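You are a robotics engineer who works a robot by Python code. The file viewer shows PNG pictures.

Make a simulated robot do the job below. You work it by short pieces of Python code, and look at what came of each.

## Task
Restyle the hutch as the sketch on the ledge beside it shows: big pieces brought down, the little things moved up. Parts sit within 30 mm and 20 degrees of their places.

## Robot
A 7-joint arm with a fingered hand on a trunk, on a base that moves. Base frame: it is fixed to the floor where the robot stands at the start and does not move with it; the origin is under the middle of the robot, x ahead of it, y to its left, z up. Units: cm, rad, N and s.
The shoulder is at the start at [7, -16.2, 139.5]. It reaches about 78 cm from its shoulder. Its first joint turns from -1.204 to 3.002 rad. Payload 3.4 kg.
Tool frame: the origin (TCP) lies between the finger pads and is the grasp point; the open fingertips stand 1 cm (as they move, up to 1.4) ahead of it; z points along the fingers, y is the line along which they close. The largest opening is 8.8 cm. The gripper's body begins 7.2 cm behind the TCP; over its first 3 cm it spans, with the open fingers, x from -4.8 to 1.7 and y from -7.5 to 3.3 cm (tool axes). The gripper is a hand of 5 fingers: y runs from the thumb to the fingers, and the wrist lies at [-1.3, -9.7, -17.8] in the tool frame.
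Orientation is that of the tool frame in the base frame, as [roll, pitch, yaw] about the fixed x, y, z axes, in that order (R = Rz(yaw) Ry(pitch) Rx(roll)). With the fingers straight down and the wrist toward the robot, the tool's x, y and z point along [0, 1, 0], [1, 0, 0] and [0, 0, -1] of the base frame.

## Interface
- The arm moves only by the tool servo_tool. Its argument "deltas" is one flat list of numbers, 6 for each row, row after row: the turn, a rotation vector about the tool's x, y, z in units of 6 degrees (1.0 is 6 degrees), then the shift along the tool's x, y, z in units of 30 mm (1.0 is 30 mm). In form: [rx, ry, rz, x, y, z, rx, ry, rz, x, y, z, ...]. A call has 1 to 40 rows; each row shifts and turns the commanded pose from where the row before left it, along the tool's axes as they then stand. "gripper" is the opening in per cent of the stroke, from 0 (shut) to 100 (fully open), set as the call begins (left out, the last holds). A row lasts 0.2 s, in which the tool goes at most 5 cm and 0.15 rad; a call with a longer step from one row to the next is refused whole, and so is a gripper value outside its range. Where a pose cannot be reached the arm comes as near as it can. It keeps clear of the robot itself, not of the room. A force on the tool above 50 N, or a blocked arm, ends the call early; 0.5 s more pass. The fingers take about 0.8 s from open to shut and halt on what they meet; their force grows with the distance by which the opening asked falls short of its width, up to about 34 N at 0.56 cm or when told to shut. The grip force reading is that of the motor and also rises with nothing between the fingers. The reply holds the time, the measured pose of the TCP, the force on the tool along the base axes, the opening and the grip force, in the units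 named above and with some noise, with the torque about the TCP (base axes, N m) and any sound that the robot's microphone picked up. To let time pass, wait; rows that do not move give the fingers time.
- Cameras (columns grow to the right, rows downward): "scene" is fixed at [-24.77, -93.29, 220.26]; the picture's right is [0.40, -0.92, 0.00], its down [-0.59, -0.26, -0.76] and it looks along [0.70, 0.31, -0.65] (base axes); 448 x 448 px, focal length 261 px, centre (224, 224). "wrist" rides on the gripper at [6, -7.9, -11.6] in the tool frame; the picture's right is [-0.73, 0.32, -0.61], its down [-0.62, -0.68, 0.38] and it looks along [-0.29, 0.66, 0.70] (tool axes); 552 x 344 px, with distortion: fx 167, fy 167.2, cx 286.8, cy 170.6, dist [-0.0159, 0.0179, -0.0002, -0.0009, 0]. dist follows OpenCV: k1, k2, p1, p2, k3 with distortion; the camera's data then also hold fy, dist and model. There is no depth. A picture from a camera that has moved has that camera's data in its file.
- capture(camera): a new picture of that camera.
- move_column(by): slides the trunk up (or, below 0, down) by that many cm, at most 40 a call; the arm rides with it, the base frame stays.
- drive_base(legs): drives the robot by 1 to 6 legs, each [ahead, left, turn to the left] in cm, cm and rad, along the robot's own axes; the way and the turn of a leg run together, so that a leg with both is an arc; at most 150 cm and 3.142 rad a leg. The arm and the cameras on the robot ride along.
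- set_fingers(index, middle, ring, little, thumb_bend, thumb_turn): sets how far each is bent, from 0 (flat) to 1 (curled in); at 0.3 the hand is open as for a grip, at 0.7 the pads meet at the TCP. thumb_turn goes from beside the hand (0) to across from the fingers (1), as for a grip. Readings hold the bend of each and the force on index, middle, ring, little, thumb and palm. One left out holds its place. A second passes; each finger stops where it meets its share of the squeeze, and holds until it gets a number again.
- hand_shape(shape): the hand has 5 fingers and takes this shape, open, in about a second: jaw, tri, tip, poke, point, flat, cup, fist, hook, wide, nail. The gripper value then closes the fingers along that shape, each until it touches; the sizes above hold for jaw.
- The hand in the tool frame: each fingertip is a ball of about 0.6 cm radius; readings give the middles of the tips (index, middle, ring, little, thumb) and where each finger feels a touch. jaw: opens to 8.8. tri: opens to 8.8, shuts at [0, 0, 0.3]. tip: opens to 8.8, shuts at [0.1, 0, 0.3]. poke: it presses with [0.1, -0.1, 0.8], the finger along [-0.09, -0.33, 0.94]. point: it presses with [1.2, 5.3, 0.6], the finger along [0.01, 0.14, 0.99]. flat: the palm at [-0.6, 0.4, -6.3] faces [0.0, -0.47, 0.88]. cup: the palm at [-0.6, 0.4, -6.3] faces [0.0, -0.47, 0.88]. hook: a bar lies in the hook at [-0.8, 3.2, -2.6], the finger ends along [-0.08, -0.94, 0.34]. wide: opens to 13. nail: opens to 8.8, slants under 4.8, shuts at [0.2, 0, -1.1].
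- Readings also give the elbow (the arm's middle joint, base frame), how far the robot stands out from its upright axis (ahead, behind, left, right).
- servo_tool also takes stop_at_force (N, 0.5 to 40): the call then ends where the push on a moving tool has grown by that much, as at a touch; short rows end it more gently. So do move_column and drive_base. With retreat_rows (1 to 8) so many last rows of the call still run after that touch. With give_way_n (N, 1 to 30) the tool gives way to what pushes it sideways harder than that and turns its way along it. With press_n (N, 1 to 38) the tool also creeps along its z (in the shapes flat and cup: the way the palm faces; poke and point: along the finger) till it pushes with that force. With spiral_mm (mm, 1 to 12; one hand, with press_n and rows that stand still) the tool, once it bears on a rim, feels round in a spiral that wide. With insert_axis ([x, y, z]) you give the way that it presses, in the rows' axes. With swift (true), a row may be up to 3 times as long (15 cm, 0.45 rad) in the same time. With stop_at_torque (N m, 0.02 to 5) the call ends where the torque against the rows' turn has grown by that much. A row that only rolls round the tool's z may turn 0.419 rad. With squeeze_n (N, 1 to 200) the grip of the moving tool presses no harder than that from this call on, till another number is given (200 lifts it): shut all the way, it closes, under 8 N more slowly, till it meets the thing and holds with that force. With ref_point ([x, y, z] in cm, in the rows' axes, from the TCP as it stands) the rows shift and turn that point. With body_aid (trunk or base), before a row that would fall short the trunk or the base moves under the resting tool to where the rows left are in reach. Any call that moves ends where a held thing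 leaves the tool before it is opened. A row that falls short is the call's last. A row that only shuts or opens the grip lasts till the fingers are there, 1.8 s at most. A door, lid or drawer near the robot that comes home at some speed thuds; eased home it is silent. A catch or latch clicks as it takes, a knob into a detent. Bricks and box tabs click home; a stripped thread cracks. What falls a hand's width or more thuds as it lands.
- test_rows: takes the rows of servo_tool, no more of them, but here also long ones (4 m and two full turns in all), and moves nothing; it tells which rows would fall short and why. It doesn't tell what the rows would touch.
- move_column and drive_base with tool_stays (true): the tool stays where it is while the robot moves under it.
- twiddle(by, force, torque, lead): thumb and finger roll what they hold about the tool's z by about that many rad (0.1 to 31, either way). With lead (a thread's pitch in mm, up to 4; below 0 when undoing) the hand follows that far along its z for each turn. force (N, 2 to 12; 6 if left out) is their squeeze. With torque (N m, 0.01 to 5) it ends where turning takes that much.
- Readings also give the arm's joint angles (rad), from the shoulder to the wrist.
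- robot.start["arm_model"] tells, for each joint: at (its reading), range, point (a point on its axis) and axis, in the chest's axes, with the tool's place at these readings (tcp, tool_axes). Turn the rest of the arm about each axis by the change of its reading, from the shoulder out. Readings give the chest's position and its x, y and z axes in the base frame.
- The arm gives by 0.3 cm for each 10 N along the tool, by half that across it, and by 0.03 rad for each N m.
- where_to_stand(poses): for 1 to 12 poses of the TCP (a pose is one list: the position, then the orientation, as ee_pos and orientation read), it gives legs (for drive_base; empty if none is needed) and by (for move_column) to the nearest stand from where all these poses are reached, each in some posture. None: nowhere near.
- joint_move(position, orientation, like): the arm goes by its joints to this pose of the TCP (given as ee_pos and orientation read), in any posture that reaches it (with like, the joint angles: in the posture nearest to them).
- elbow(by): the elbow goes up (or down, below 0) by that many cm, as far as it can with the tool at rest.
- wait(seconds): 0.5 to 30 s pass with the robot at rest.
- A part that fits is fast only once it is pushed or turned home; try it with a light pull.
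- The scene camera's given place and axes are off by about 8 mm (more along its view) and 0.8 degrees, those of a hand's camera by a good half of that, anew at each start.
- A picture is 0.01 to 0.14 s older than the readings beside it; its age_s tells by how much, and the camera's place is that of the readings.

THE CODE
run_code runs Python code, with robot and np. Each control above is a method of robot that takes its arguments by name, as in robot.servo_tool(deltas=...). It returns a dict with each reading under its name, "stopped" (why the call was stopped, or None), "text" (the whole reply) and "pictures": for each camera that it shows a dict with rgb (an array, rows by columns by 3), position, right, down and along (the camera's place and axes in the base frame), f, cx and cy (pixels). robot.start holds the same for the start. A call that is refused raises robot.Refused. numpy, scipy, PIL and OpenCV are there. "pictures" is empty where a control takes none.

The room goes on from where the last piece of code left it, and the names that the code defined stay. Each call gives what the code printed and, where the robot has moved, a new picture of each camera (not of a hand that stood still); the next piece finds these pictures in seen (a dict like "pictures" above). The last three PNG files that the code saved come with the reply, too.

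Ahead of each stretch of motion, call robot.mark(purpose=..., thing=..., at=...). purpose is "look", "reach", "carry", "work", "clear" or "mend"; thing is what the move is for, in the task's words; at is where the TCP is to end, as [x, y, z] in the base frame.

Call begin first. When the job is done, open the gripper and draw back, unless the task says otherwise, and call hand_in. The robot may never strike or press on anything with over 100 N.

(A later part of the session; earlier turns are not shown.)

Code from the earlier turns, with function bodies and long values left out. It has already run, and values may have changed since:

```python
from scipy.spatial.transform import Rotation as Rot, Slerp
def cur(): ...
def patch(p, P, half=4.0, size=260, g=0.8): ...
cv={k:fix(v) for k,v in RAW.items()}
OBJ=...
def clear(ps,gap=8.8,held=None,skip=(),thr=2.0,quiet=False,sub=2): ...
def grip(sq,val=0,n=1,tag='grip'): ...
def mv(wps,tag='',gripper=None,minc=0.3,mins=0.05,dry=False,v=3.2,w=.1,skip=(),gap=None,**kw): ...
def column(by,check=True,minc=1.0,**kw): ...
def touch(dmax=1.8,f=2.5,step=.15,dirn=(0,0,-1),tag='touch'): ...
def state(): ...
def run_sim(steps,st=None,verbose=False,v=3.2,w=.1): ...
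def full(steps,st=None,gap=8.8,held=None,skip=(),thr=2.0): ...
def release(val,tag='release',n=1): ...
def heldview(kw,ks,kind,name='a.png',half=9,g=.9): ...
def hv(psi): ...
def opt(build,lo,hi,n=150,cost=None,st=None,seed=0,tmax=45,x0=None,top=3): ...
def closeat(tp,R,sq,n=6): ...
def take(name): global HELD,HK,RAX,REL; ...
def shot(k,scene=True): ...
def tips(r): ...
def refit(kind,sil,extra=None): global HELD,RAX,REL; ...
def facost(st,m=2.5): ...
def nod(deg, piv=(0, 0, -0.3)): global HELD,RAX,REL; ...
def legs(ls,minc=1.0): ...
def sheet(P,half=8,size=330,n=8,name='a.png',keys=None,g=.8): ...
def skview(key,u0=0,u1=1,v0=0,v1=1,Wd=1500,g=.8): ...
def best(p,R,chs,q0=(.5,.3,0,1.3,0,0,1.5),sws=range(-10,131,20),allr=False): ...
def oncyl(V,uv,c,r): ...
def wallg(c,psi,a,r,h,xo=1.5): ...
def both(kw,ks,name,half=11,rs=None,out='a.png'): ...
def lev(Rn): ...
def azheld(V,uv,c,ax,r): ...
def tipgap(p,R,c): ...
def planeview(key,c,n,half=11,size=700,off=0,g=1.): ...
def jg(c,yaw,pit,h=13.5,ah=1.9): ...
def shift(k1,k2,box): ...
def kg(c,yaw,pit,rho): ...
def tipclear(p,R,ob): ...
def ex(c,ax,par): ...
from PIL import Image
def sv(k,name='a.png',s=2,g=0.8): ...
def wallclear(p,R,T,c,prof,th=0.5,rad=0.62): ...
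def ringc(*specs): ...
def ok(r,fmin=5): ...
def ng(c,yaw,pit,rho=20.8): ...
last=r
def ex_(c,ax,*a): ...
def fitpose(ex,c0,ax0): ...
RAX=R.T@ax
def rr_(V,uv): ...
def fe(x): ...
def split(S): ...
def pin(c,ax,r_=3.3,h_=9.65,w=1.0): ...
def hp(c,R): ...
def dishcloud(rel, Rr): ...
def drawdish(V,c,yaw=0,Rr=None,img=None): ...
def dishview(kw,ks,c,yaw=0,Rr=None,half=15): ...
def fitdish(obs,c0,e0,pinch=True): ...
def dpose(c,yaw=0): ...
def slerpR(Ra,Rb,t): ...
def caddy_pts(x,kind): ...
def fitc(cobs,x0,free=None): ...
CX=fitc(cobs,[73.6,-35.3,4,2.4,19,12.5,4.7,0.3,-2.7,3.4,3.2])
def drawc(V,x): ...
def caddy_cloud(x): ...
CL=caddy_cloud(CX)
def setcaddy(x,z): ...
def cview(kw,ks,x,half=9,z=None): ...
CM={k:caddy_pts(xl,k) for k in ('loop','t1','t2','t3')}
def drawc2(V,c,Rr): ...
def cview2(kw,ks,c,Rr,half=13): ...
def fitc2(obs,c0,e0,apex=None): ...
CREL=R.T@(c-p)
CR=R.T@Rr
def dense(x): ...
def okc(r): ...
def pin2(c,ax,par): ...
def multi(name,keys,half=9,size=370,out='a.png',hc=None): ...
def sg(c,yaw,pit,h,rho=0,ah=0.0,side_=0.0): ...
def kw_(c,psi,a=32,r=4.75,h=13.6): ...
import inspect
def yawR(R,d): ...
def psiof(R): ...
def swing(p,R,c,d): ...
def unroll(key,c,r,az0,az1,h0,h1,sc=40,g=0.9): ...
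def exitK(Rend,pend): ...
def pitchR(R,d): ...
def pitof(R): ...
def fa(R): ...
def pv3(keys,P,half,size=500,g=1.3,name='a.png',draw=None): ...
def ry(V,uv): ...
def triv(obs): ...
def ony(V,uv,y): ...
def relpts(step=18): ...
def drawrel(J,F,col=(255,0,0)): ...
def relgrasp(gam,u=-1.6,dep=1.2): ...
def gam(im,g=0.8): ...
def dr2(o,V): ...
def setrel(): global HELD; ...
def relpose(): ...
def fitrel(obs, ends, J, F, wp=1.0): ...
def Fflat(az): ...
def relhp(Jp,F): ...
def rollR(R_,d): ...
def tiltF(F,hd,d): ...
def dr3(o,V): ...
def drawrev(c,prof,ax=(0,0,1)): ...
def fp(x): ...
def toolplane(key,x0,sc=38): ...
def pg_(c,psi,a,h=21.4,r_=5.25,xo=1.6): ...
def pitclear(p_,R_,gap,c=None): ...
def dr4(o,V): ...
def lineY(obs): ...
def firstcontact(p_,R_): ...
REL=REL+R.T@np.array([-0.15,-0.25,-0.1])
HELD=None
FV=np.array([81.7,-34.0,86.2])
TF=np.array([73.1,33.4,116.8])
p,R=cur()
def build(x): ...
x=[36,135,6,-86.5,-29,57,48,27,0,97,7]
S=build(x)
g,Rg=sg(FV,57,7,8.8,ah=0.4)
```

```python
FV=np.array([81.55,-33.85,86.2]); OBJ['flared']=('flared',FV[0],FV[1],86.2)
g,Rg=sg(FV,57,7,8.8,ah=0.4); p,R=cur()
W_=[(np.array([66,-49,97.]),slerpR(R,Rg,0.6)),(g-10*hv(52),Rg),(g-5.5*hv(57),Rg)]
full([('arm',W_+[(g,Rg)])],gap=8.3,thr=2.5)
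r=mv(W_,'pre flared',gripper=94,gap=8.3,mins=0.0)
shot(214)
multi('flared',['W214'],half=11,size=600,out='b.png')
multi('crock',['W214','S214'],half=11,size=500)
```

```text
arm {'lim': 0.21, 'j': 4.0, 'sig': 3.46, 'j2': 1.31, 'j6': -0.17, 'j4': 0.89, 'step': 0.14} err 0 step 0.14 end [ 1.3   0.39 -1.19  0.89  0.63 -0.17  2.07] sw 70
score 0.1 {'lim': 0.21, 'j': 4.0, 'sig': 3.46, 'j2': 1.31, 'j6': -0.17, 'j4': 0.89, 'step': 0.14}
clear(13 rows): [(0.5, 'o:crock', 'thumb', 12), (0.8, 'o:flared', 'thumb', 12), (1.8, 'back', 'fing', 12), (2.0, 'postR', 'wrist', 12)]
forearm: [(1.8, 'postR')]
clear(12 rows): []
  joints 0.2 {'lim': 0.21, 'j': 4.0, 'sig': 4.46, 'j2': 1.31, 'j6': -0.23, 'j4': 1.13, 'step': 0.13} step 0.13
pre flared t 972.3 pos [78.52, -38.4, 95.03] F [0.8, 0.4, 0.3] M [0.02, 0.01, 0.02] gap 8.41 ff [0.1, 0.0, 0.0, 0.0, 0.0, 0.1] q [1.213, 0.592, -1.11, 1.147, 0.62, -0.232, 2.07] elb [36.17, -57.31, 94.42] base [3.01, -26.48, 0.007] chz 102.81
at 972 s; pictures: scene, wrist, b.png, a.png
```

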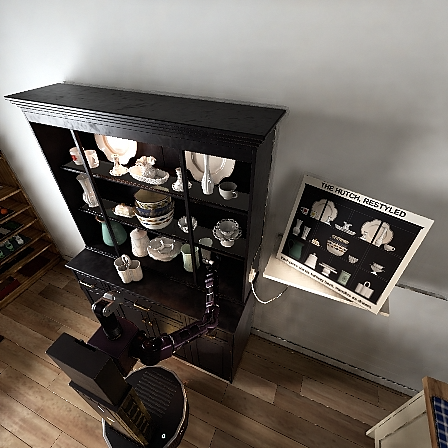

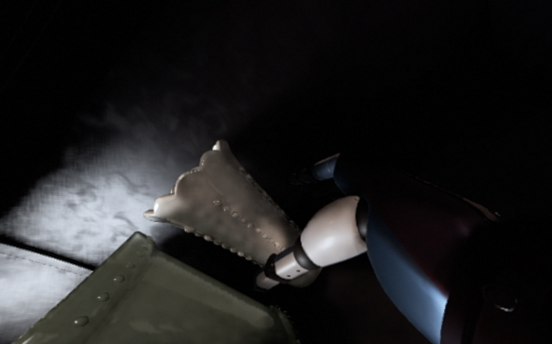

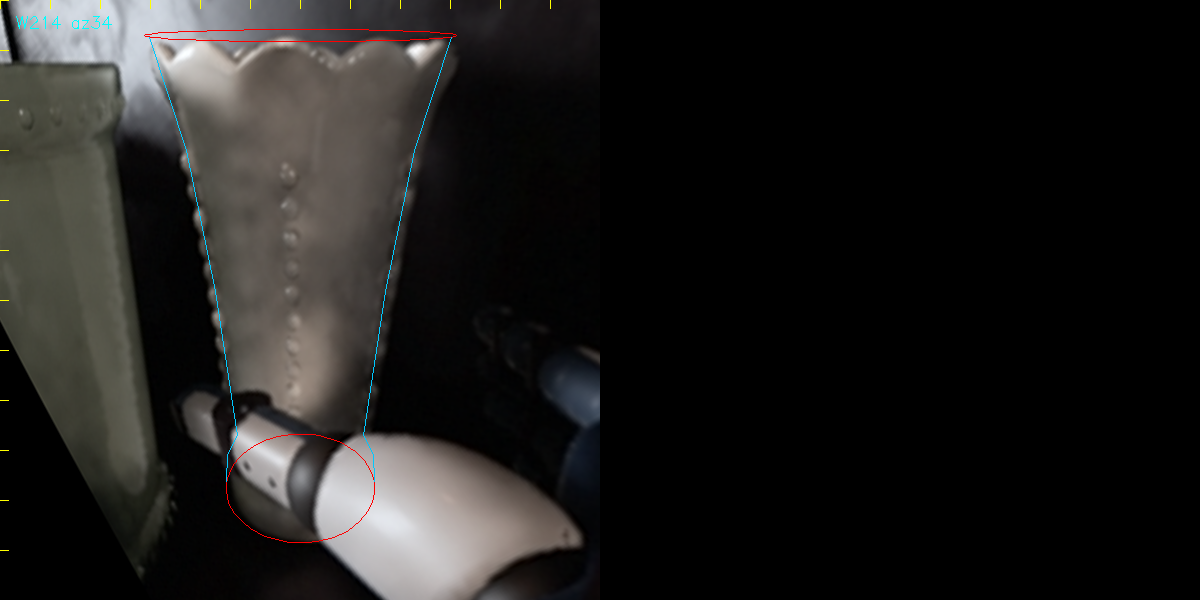

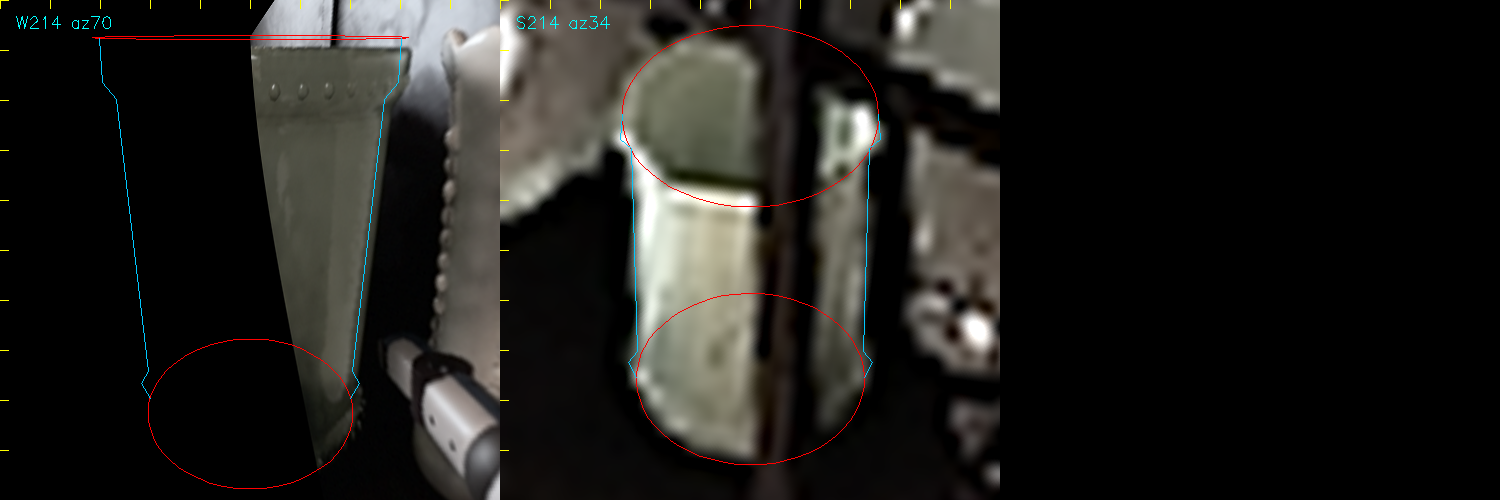

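```python
FV=np.array([81.62,-33.93,86.2]); OBJ['flared']=('flared',FV[0],FV[1],86.2)
g,Rg=sg(FV,57,7,8.8,ah=0.4)
r=mv([(g+0.12*hv(57-90),Rg,1.4)],'in',gripper=89,gap=8.0,mins=0.0,minc=0.3)
r=closeat(g,Rg,14,n=7); r=grip(14,n=2)
take('flared'); HK='flared'
shot(215)
Vw,Vs=heldview('W215','S215','flared',half=12)
```

```text
clear(6 rows): [(0.7, 'o:flared', 'thumb', 5), (0.8, 'o:crock', 'thumb', 4.5)]
  joints 0.06 {'lim': 0.79, 'j': 2.0, 'sig': 3.15, 'j2': 0.59, 'j6': -0.15, 'j4': 0.86, 'step': 0.07} step 0.07
in t 974.3 pos [81.88, -33.63, 94.79] F [-0.2, -0.1, 0.2] M [0.0, 0.02, 0.02] gap 7.8 ff [0.1, 0.0, 0.0, 0.0, 0.1, 0.0] q [1.292, 0.393, -1.169, 0.878, 0.663, -0.18, 2.021] elb [38.85, -51.49, 95.85] base [3.01, -26.48, 0.007] chz 102.81  
close t 976.7 pos [81.73, -33.94, 94.89] F [-1.4, -0.2, -0.1] M [-0.05, 0.05, -0.01] gap 5.63 ff [7.4, 4.2, 2.3, 0.0, 13.9, 0.0] q [1.292, 0.405, -1.176, 0.892, 0.675, -0.169, 2.018] elb [38.95, -52.14, 95.75] base [3.01, -26.48, 0.007] chz 102.81  
   [[0.53, 3.29, 0.35], [-0.9, 3.31, 0.35], [-2.42, 3.12, 0.07], [-3.59, 2.85, -1.06], [-0.07, -3.67, 0.33]] [[0.47, 2.99, 0.03], [-0.98, 2.93, 0.23], [-2.31, 2.68, 0.09], None, [-0.07, -3.41, -0.51]] [0.11, 0.46, -0.07] 13.9
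grip t 977.2 pos [81.73, -33.93, 94.9] F [-0.9, -0.4, 0.2] M [-0.01, 0.02, -0.02] gap 5.63 ff [7.5, 4.2, 2.5, 0.0, 14.1, 0.0] q [1.292, 0.405, -1.175, 0.892, 0.674, -0.171, 2.018] elb [38.95, -52.14, 95.75] base [3.01, -26.48, 0.007] chz 102.81  
  gf 13.9 tips [[0.53, 3.29, 0.35], [-0.9, 3.31, 0.35], [-2.42, 3.12, 0.07], [-3.59, 2.85, -1.06], [-0.07, -3.67, 0.33]] [('touch', [[0.52, 2.99, 0.05], [-1.01, 2.92, 0.23], [-2.35, 2.63, 0.09], None, [-0.01, -3.37, -0.43]])]
held base [ 81.62 -33.93  86.2 ] axis [0. 0. 1.]
at 977 s; pictures: scene, wrist, a.png
```

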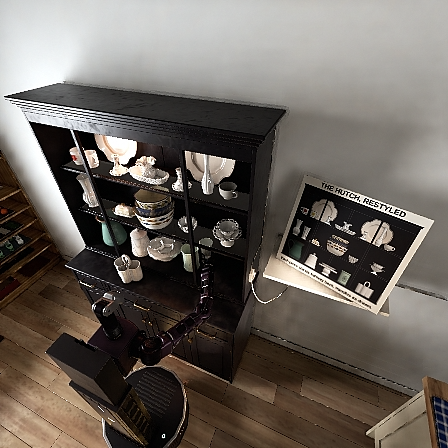

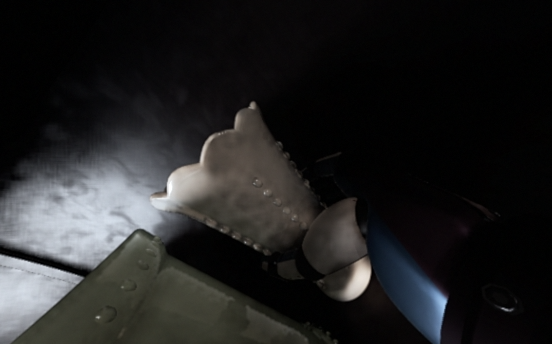

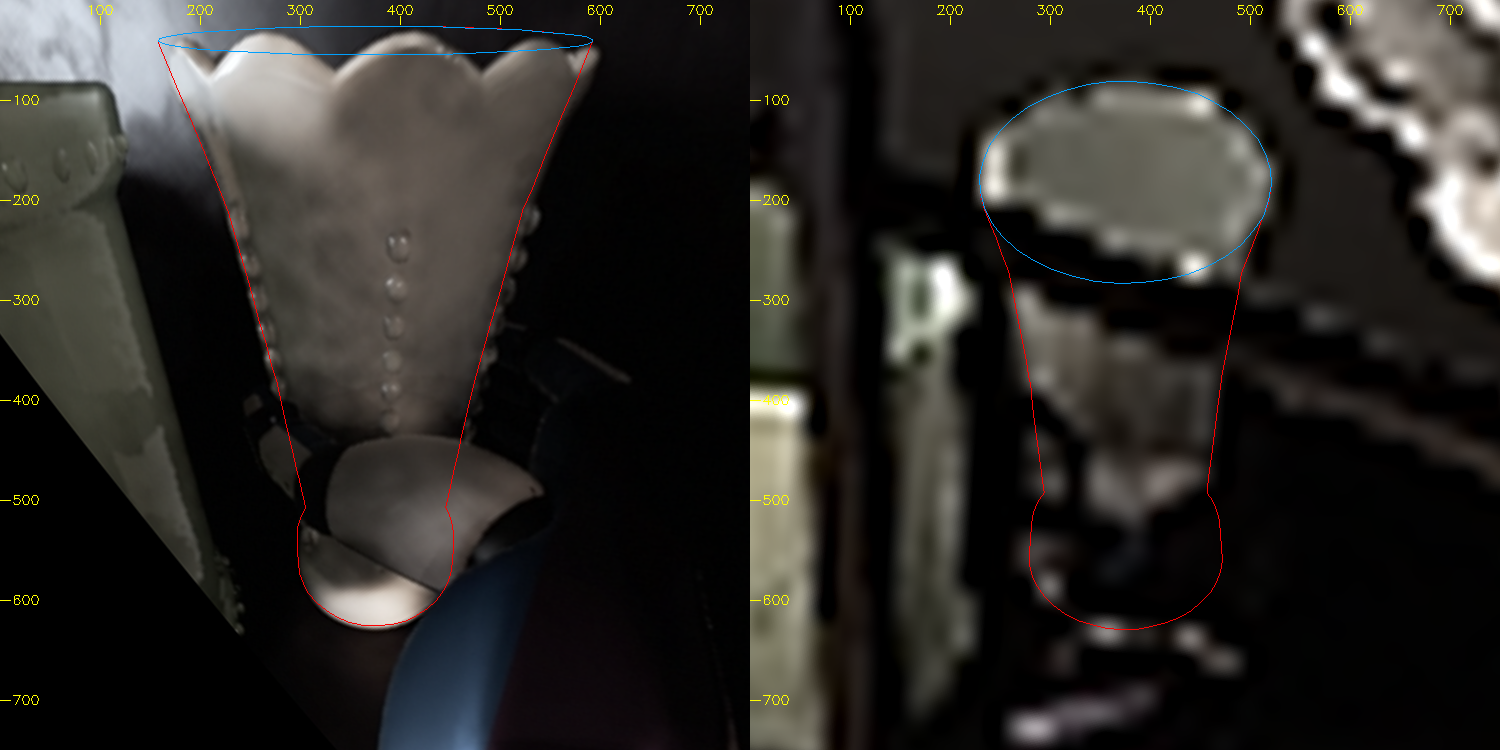

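```python
robot.mark(purpose='carry',thing='flared vase',at=[float(v) for v in sg(TF,7,7,8.8,ah=0.4)[0]])
p,R=cur()
r=mv([(p+[0.1,-0.4,1.0],R,0.6),(p+[-0.3,-4,2.2],R,1.3)],'lift',gap=6,mins=0.0,minc=-0.3); tips(r); ok(r,4)
shot(216)
Vw,Vs=heldview('W216','S216','flared',half=12)
```

```text
clear(7 rows): [(-0.1, 'floor', 'HELD', 0), (1.3, 'o:crock', 'HELD', 0)]
  joints -0.01 {'lim': 0.8, 'j': 2.0, 'sig': 2.35, 'j2': 0.5, 'j6': -0.09, 'j4': 0.87, 'step': 0.06} step 0.06
Traceback (most recent call last):
  File "code384", line 3, in <module>
    r=mv([(p+[0.1,-0.4,1.0],R,0.6),(p+[-0.3,-4,2.2],R,1.3)],'lift',gap=6,mins=0.0,minc=-0.3); tips(r); ok(r,4)
  File "code35", line 9, in mv
    assert s[0]>mins,'joint margin'
           ^^^^^^^^^
AssertionError: joint margin
at 977 s; pictures: none, as the robot has not moved
```

```python
r=mv([(p+[0.1,-0.5,1.0],yawR(R,-1),0.6),(p+[-0.5,-4,2.2],yawR(R,-7),1.3)],'lift',gap=6,mins=0.0,minc=-0.3); tips(r); ok(r,4)
shot(216)
Vw,Vs=heldview('W216','S216','flared',half=12)
```

```text
clear(7 rows): [(-0.1, 'floor', 'HELD', 0), (1.3, 'o:crock', 'HELD', 0)]
  joints 0.06 {'lim': 0.79, 'j': 2.0, 'sig': 3.14, 'j2': 0.45, 'j6': -0.16, 'j4': 0.87, 'step': 0.07} step 0.07
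lift t 979.1 pos [81.21, -37.89, 97.21] F [-0.1, 0.1, -4.6] M [0.0, 0.02, -0.02] gap 5.64 ff [7.1, 4.7, 2.5, 0.0, 14.0, 0.0] q [1.222, 0.475, -0.983, 1.058, 0.429, -0.365, 2.145] elb [38.12, -54.42, 94.65] base [3.01, -26.48, 0.007] chz 102.93  
   [[0.53, 3.29, 0.35], [-0.9, 3.31, 0.35], [-2.45, 3.2, -0.02], [-3.59, 2.85, -1.06], [-0.18, -3.71, 0.24]] [[0.55, 2.95, -0.03], [-1.0, 2.9, 0.22], [-2.34, 2.76, 0.07], None, [-0.1, -3.43, -0.35]] mean None gf 14.2
held base [ 81.07 -37.84  88.51] axis [ 0. -0.  1.]
at 979 s; pictures: scene, wrist, a.png
```

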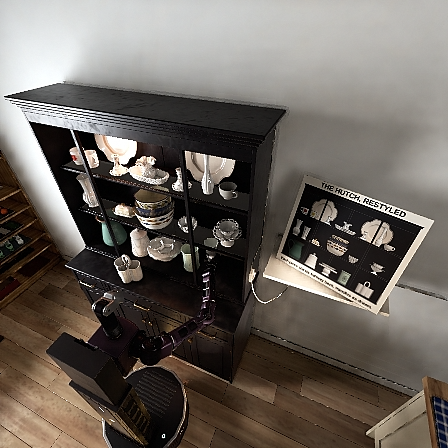

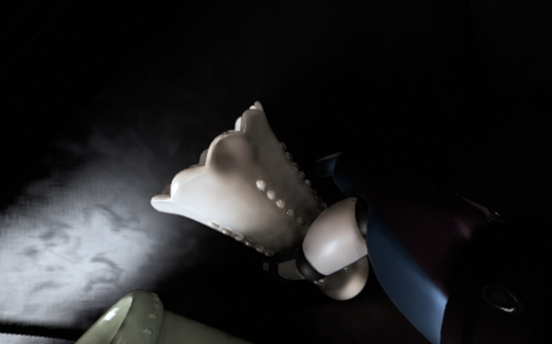

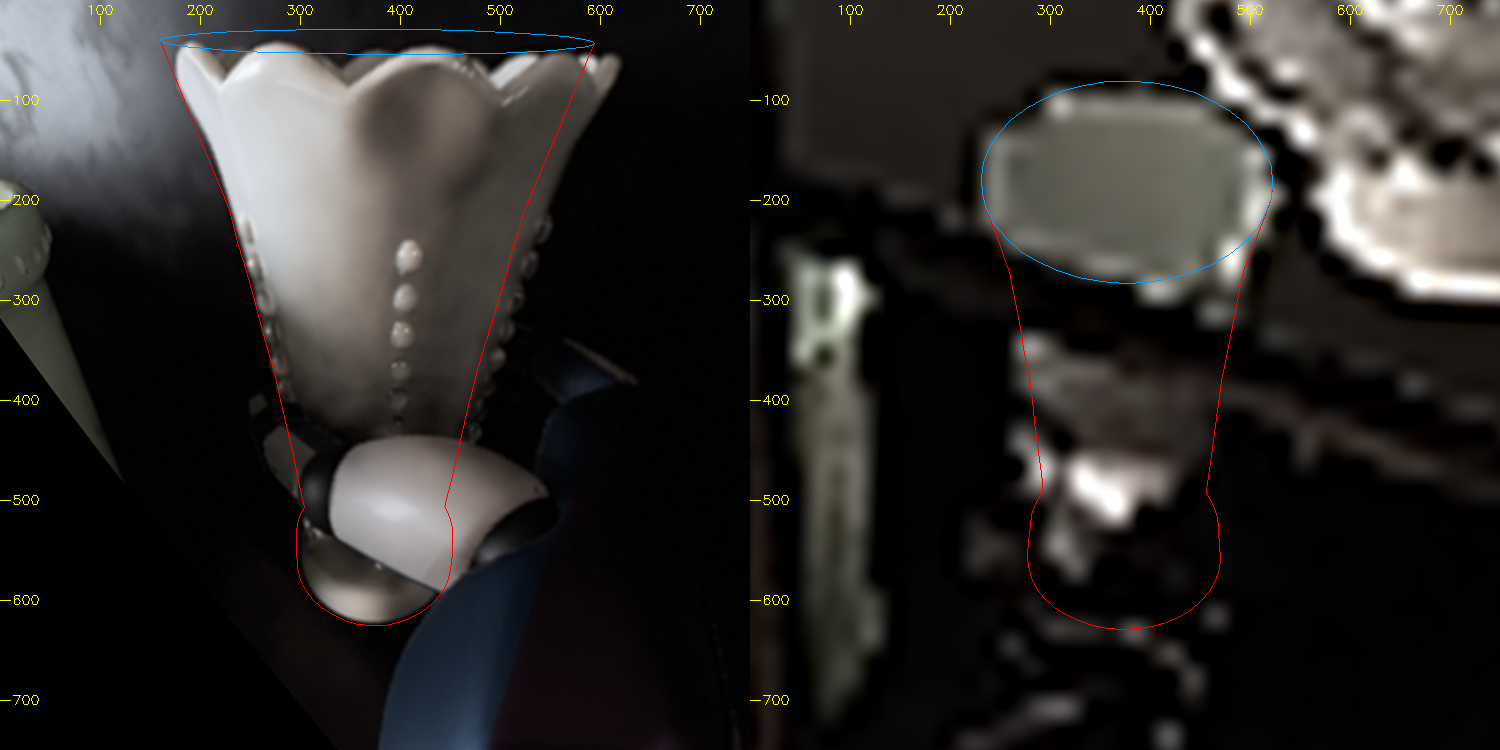

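```python
p,R=cur(); R46=yawR(R,46-psiof(R)); R7=yawR(R,8-psiof(R))
W1=[(np.array([76,-45,97.4]),yawR(R,-2)),(np.array([66,-50,98.]),R46),(np.array([55,-52,100.5]),R46)]
W2=[hp(TF+[-12,0.5,2.3],slerpR(R46,R7,0.65)),hp(TF+[-5,0,1.8],R7),hp(TF+[0,0,1.0],R7)]
full([('arm',W1),('base',(0,0,28)),('base',(-4,6,0)),('base',(0,85,0)),('arm',W2)],gap=6,held=HELD)
r=mv(W1,'out',gap=6,mins=0.0); ok(r,4)
r=column(28); ok(r,4)
r=legs([(-4,6),(0,85)]); ok(r,4); tips(r)
shot(217)
Vw,Vs=heldview('W217','S217','flared',half=12)
```

```text
arm {'lim': 0.14, 'j': 7.0, 'sig': 4.42, 'j2': 1.49, 'j6': -0.36, 'j4': 1.06, 'step': 0.14} err 0 step 0.14 end [ 0.47  1.49 -0.48  2.26  0.17 -0.59  2.86] sw 87
 arm {'lim': 0.14, 'j': 7.0, 'sig': 4.42, 'j2': 1.49, 'j6': -0.59, 'j4': 1.32, 'step': 0.16} err 0 step 0.16 end [ 1.05  0.6  -0.71  1.32 -0.22 -1.02  2.57] sw 51
score 0.13 {'lim': 0.14, 'j': 7.0, 'sig': 4.42, 'j2': 1.49, 'j6': -0.36, 'j4': 1.06, 'step': 0.16}
clear(12 rows): []
clear(11 rows): []
clear(4 rows): []
clear(30 rows): []
clear(11 rows): [(1.0, 'mid', 'HELD', 10), (1.5, 'midrail', 'HELD', 8)]
forearm: []
clear(12 rows): []
  joints 0.13 {'lim': 0.14, 'j': 7.0, 'sig': 4.42, 'j2': 1.49, 'j6': -0.36, 'j4': 1.06, 'step': 0.14} step 0.14
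out t 982.0 pos [54.74, -51.79, 100.42] F [-0.3, 0.6, -3.5] M [0.02, -0.05, -0.03] gap 5.7 ff [6.6, 4.6, 2.6, 0.2, 13.7, 0.0] q [0.443, 1.51, -0.463, 2.286, 0.15, -0.611, 2.887] elb [14.19, -73.13, 100.96] base [3.01, -26.47, 0.007] chz 102.79  
clear(16 rows): []
column t 986.8 pos [54.71, -51.95, 128.38] F [-0.1, -1.1, -4.6] M [0.02, -0.02, -0.03] gap 5.69 ff [6.9, 4.0, 2.1, 0.1, 12.8, 0.1] q [0.478, 1.513, -0.497, 2.286, 0.15, -0.613, 2.89] elb [14.26, -73.25, 129.09] base [3.01, -26.48, 0.007] chz 130.8  
clear(48 rows): []
drive t 992.4 pos [50.59, 40.06, 128.48] F [-0.7, 0.2, -3.5] M [-0.02, -0.06, -0.02] gap 5.62 ff [7.4, 3.7, 1.7, 0.0, 12.7, 0.0] q [0.478, 1.513, -0.497, 2.286, 0.15, -0.613, 2.89] elb [10.43, 18.56, 129.01] base [-1.03, 65.2, 0.017] chz 130.78  
   [[0.46, 3.26, 0.42], [-0.95, 3.22, 0.45], [-2.37, 3.1, 0.0], [-3.59, 2.85, -1.06], [0.14, -3.68, 0.28]] [[0.57, 3.04, -0.08], [-0.85, 2.88, 0.27], [-2.29, 2.7, 0.12], None, [0.08, -3.47, -0.52]] mean None gf 14.1
held base [ 50.46  40.09 119.78] axis [ 0. -0.  1.]
at 992 s; pictures: scene, wrist, a.png
```

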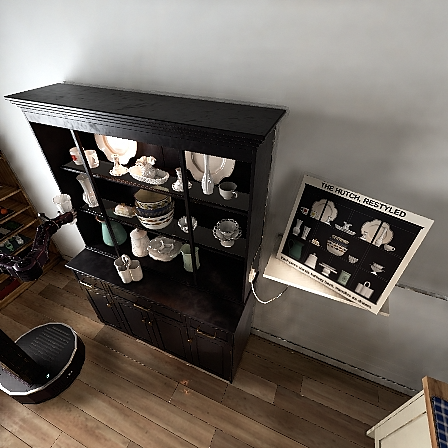

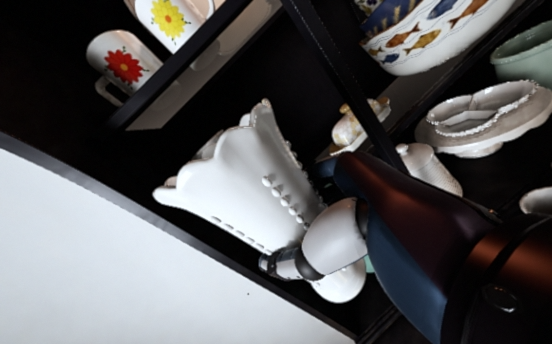

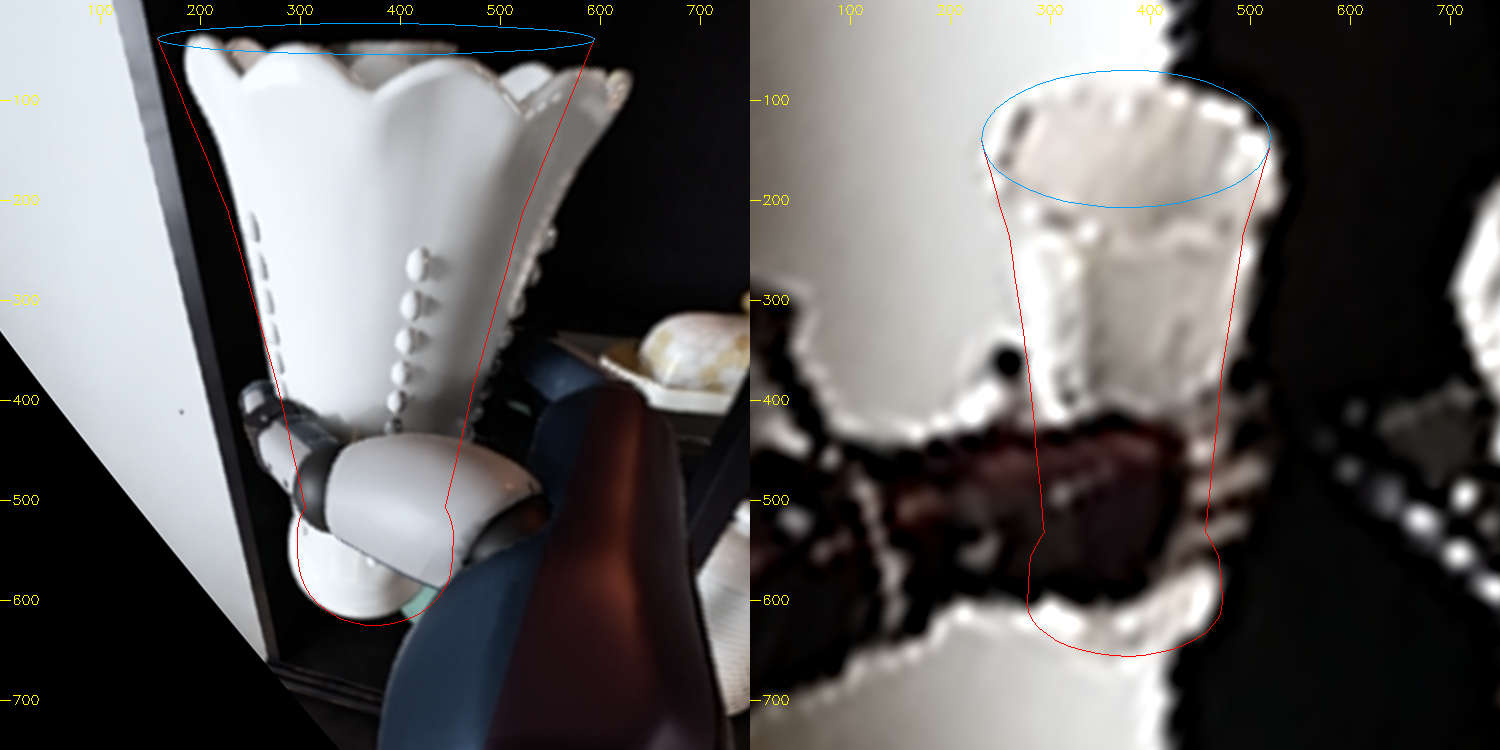

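```python
sil=[(Vw,[(205,125),(240,230),(270,370),(289,555),(330,610),(370,618),(580,160),(535,270),(480,420)],1.0),(Vs,[(250,230),(520,215),(470,590),(400,640),(290,625)],0.3)]
out=refit('flared',sil,ringc((Vw,[(188,38),(300,46),(445,58),(590,70),(630,75),(420,43)],4.5,17.3,0.7),(Vs,[(235,150),(370,85),(525,150),(400,228)],4.5,17.3,0.3)))
p,R=cur(); Rl=lev(R); R7=yawR(Rl,7-psiof(Rl))
W2=[hp(TF+[-12,1.5,2.3],slerpR(R,R7,0.65)),hp(TF+[-5,0.2,1.8],R7),hp(TF+[0,0,1.0],R7)+(1.8,)]
r=mv(W2,'in',gap=6,mins=0.0); ok(r,4)
r=touch(1.6,f=4.0)
p,R=cur(); c=p+R@REL; print(c,R@RAX)
shot(218)
Vw,Vs=heldview('W218','S218','flared',half=12)
```

```text
fit c [ 50.61  40.48 119.69] axis [-0.04 -0.07  1.  ] tilt 4.4 par [] rms 0.11
clear(12 rows): [(1.0, 'mid', 'HELD', 10.5), (1.4, 'midrail', 'HELD', 8.5)]
  joints 0.11 {'lim': 0.11, 'j': 7.0, 'sig': 4.45, 'j2': 1.51, 'j6': -0.61, 'j4': 1.27, 'step': 0.15} step 0.15
in t 995.2 pos [73.51, 33.38, 126.56] F [0.5, 0.2, -4.4] M [0.01, 0.0, -0.01] gap 5.6 ff [6.8, 4.0, 3.1, 0.1, 13.3, 0.1] q [1.105, 0.614, -0.73, 1.283, -0.141, -1.061, 2.471] elb [30.8, 33.34, 120.57] base [-1.03, 65.2, 0.017] chz 130.71  
touch t 997.3 pos [73.62, 33.56, 125.89] F [0.7, 0.4, -2.8] M [-0.02, 0.01, 0.03] gap 5.58 ff [6.7, 3.8, 2.9, 0.0, 13.1, 0.1] q [1.086, 0.611, -0.726, 1.281, -0.157, -1.052, 2.482] elb [30.84, 33.34, 120.52] base [-1.03, 65.2, 0.017] chz 130.72 STOP stopped in row 8: the force on the tool changed by as much as was asked; the commanded pose now lies on the row's line, as far along as the tool got
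[ 73.23  33.63 117.1 ] [ 0. -0.  1.]
held base [ 73.23  33.63 117.1 ] axis [ 0. -0.  1.]
at 997 s; pictures: scene, wrist, a.png
```

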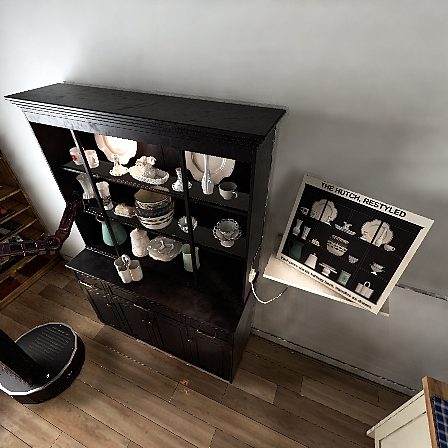

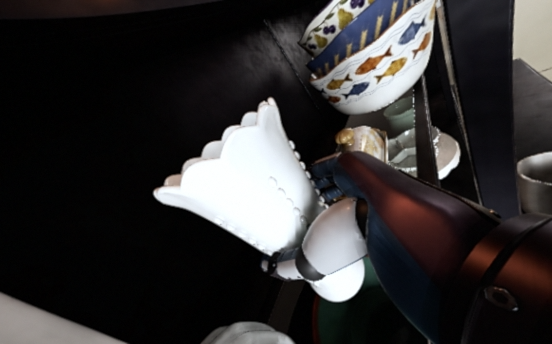

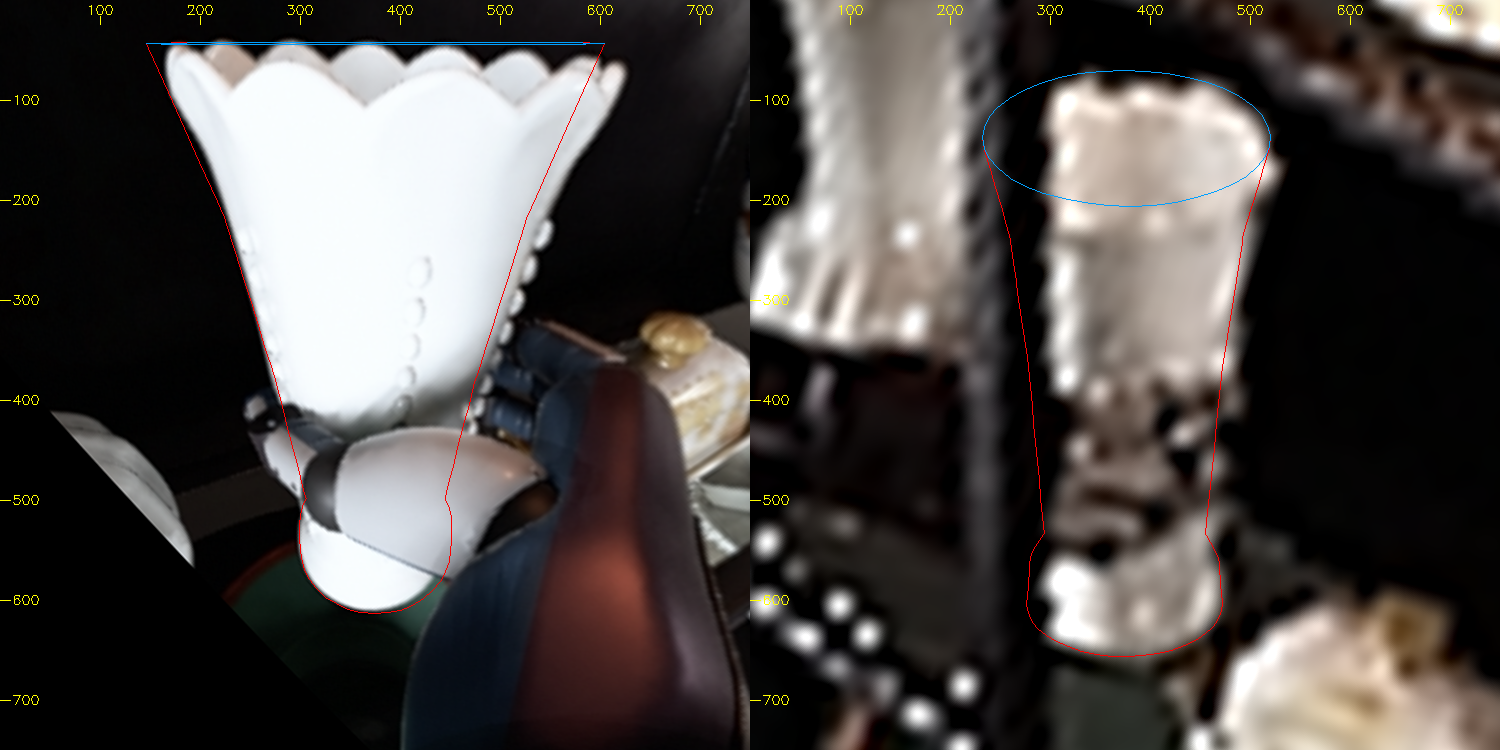

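```python
r=touch(0.45,f=3.5,step=0.1)
robot.mark(purpose='clear',thing='flared vase',at=[52,34,124])
r=release(74); r=release(94)
HELD=None; UF=np.array([73.15,33.5,116.8]); OBJ['flared']=('flared',UF[0],UF[1],116.8)
shot(219)
Vw,Vs=both('W219','S219','flared',half=12)
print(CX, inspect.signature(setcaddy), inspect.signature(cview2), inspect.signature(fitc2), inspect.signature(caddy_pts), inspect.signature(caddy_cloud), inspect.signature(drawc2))
print(np.shape(CL), CL.min(0), CL.max(0)); print(CM if 'CM' in globals() else None); print(CREL,CR)
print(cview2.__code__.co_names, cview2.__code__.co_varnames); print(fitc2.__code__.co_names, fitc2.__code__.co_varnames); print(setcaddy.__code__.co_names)
```

```text
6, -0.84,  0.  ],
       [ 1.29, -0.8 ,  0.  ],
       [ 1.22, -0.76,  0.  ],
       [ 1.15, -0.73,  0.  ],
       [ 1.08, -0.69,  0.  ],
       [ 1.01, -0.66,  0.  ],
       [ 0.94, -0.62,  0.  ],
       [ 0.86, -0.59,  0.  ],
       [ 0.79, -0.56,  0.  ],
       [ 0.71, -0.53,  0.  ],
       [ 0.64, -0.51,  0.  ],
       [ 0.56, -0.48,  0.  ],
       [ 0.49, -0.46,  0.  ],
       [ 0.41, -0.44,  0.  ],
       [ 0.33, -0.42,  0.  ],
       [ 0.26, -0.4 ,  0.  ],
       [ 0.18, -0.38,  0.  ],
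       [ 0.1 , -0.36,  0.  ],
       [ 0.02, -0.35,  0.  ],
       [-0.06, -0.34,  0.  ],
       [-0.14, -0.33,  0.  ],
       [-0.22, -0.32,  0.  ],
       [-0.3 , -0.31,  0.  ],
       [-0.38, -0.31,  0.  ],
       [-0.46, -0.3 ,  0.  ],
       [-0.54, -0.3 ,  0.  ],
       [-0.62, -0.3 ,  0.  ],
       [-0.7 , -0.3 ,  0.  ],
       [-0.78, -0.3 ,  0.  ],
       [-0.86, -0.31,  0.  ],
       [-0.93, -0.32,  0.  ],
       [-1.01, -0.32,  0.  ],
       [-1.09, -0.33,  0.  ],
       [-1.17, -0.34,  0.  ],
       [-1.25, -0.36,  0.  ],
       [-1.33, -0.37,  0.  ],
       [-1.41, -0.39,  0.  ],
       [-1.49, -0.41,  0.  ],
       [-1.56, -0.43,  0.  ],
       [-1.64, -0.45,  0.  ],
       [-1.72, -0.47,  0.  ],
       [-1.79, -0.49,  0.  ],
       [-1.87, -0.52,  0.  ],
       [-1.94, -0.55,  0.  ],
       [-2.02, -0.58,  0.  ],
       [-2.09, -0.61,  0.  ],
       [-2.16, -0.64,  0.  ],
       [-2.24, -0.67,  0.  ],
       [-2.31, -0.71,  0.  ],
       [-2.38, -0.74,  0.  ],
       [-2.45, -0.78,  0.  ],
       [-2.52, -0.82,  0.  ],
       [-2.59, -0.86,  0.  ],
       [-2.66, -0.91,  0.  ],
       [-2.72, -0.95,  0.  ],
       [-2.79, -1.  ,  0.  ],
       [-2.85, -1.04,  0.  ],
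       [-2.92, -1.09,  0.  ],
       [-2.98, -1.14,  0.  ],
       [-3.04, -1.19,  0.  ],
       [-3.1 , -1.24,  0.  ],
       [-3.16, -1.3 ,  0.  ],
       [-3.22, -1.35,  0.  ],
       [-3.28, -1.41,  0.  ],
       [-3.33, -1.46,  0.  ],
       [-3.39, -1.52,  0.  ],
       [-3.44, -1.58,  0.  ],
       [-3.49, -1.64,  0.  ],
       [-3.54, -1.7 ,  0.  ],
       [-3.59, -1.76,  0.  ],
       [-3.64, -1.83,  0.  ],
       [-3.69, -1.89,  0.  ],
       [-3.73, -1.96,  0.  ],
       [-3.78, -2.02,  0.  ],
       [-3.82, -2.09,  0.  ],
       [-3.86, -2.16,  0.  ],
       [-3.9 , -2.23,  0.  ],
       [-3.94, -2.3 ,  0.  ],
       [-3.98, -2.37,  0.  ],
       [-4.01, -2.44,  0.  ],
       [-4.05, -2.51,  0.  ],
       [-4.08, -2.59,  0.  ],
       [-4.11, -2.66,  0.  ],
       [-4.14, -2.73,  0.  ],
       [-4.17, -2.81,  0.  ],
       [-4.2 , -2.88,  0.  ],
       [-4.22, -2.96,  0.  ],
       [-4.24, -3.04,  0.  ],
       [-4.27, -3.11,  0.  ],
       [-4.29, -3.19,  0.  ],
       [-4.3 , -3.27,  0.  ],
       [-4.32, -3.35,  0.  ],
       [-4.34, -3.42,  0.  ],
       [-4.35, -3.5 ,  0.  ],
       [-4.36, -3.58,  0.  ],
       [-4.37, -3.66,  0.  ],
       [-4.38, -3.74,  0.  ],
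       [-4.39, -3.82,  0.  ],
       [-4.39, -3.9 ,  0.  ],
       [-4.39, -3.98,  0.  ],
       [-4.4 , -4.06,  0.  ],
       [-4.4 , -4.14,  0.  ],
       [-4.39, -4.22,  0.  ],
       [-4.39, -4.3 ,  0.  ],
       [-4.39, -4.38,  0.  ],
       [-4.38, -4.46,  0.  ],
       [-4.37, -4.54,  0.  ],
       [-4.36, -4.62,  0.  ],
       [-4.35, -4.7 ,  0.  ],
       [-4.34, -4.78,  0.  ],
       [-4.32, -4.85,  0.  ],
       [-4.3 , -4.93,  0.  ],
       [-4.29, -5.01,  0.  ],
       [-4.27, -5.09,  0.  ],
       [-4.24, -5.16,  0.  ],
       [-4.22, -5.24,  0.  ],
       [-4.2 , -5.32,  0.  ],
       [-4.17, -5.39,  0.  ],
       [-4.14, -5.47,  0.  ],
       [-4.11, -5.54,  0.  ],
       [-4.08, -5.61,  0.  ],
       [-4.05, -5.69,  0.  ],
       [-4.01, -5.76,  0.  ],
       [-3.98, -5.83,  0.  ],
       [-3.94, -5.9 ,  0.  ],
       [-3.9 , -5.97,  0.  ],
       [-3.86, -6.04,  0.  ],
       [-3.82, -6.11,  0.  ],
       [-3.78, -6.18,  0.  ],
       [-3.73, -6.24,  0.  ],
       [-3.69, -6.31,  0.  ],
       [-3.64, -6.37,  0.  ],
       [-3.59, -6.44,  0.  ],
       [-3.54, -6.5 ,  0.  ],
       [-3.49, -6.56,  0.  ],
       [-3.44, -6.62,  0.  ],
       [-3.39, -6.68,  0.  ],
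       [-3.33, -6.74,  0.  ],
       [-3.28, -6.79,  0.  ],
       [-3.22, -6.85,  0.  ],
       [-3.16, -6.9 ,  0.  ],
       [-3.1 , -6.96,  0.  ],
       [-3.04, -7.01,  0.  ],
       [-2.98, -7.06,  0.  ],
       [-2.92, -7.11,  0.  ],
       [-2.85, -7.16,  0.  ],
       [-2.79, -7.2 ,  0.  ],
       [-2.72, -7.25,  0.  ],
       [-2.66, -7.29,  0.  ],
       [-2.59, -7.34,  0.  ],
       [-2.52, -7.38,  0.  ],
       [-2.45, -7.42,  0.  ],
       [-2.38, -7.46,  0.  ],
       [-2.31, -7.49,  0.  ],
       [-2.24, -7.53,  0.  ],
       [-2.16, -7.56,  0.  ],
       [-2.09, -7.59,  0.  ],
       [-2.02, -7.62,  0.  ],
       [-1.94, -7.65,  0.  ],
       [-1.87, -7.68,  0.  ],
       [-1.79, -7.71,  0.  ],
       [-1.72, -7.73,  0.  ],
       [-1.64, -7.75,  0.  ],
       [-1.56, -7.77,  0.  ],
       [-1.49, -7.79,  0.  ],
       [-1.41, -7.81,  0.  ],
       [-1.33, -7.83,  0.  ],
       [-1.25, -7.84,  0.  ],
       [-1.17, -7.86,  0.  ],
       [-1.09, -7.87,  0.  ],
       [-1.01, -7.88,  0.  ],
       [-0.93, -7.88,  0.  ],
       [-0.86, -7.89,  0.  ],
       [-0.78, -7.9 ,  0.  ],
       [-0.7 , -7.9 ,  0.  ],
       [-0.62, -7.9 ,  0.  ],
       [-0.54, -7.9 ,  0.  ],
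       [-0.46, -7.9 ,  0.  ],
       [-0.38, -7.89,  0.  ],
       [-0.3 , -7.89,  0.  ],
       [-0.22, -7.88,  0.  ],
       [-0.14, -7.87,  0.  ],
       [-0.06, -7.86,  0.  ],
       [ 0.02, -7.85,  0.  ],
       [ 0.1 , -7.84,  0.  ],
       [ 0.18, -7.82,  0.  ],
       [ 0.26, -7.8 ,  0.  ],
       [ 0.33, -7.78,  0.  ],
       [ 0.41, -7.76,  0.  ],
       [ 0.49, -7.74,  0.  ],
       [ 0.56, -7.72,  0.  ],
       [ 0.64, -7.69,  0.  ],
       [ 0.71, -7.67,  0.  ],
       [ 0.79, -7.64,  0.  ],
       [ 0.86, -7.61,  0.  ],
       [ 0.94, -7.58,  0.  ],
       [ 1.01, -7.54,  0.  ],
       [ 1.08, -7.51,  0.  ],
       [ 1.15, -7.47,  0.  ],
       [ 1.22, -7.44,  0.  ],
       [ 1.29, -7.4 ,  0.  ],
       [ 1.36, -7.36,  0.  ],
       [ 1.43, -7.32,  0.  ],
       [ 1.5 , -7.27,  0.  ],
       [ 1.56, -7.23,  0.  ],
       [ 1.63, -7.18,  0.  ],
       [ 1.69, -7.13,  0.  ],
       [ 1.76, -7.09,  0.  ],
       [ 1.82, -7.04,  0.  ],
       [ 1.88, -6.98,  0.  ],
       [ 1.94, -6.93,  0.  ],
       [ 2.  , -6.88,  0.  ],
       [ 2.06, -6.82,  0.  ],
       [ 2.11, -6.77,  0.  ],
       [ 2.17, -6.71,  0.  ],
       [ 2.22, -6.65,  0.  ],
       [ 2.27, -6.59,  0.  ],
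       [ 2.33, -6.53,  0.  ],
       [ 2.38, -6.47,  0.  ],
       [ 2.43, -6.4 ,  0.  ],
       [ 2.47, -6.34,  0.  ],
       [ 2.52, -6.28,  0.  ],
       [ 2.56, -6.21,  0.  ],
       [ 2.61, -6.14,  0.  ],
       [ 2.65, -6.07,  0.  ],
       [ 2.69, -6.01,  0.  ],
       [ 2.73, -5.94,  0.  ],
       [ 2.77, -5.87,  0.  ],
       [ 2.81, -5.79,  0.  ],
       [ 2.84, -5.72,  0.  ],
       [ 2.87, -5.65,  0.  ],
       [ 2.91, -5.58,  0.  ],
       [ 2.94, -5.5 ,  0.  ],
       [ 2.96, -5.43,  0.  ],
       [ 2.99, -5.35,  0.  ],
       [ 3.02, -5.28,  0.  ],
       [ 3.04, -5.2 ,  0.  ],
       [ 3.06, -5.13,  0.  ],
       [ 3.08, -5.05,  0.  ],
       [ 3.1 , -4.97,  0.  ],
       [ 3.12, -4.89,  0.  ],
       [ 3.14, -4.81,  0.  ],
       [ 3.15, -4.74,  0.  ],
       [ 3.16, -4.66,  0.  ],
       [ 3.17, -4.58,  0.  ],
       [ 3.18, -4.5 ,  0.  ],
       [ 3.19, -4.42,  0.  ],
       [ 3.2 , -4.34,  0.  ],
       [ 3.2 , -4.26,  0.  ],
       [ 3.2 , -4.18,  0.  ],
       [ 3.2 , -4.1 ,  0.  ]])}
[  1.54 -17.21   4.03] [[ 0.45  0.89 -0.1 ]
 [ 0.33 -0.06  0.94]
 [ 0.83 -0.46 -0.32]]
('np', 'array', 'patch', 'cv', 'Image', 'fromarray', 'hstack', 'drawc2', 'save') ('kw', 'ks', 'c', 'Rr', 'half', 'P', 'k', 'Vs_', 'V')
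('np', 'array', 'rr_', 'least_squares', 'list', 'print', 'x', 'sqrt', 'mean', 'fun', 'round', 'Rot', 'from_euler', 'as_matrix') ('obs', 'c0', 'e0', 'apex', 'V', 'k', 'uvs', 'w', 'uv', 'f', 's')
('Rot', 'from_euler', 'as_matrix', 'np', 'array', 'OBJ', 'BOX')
at 1001 s; pictures: scene, wrist, a.png
```

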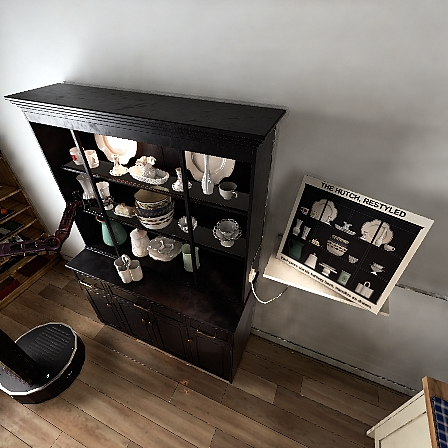

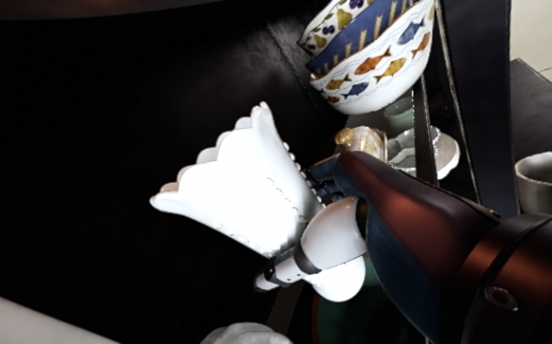

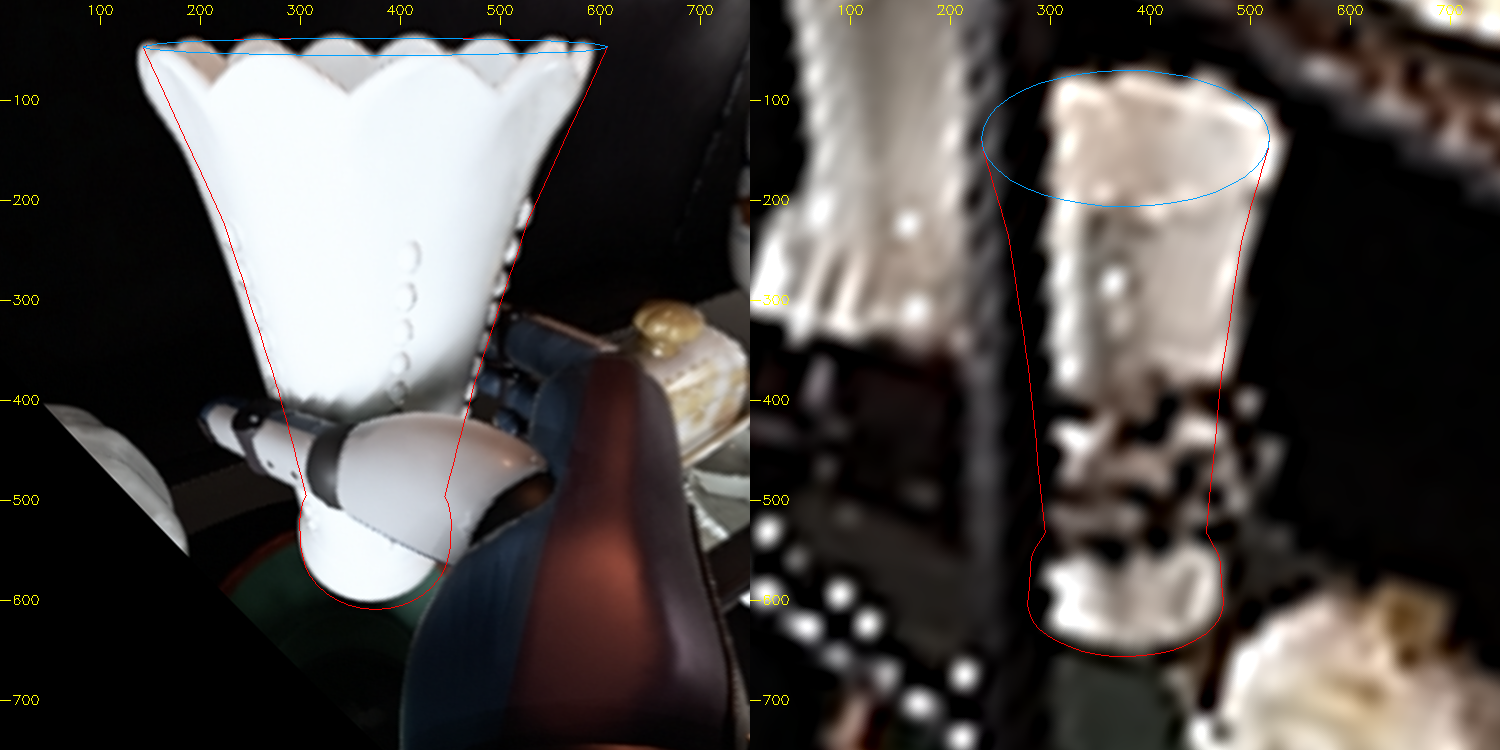

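```python
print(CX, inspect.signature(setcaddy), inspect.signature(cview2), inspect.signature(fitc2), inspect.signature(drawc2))
print(np.shape(CL), CL.min(0), CL.max(0), list(CM.keys()))
print(cur(), last['force'])
img=skview('WK',0.55,1,0.55,1) if False else None
C0=np.array([52.1,6.8,83.9]); Rc0=Rot.from_euler('z',8,degrees=True).as_matrix()
o=cview2('W188','S219',C0,Rc0)
Image.open('a.png').save('b.png')
Vk=patch(cv['W167'],np.array([70,-95,130.]),half=28,size=1000,g=0.8); Image.fromarray(Vk['rgb']).save('c.png')
```

```text
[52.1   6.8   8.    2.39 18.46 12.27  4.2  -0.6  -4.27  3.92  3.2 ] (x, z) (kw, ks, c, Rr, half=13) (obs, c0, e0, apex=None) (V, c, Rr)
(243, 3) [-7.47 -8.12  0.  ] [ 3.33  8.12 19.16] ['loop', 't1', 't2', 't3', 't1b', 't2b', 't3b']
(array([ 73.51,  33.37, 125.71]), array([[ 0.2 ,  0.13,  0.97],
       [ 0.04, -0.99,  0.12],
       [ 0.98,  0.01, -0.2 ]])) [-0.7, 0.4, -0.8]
at 1001 s; pictures: a.png, b.png, c.png
```

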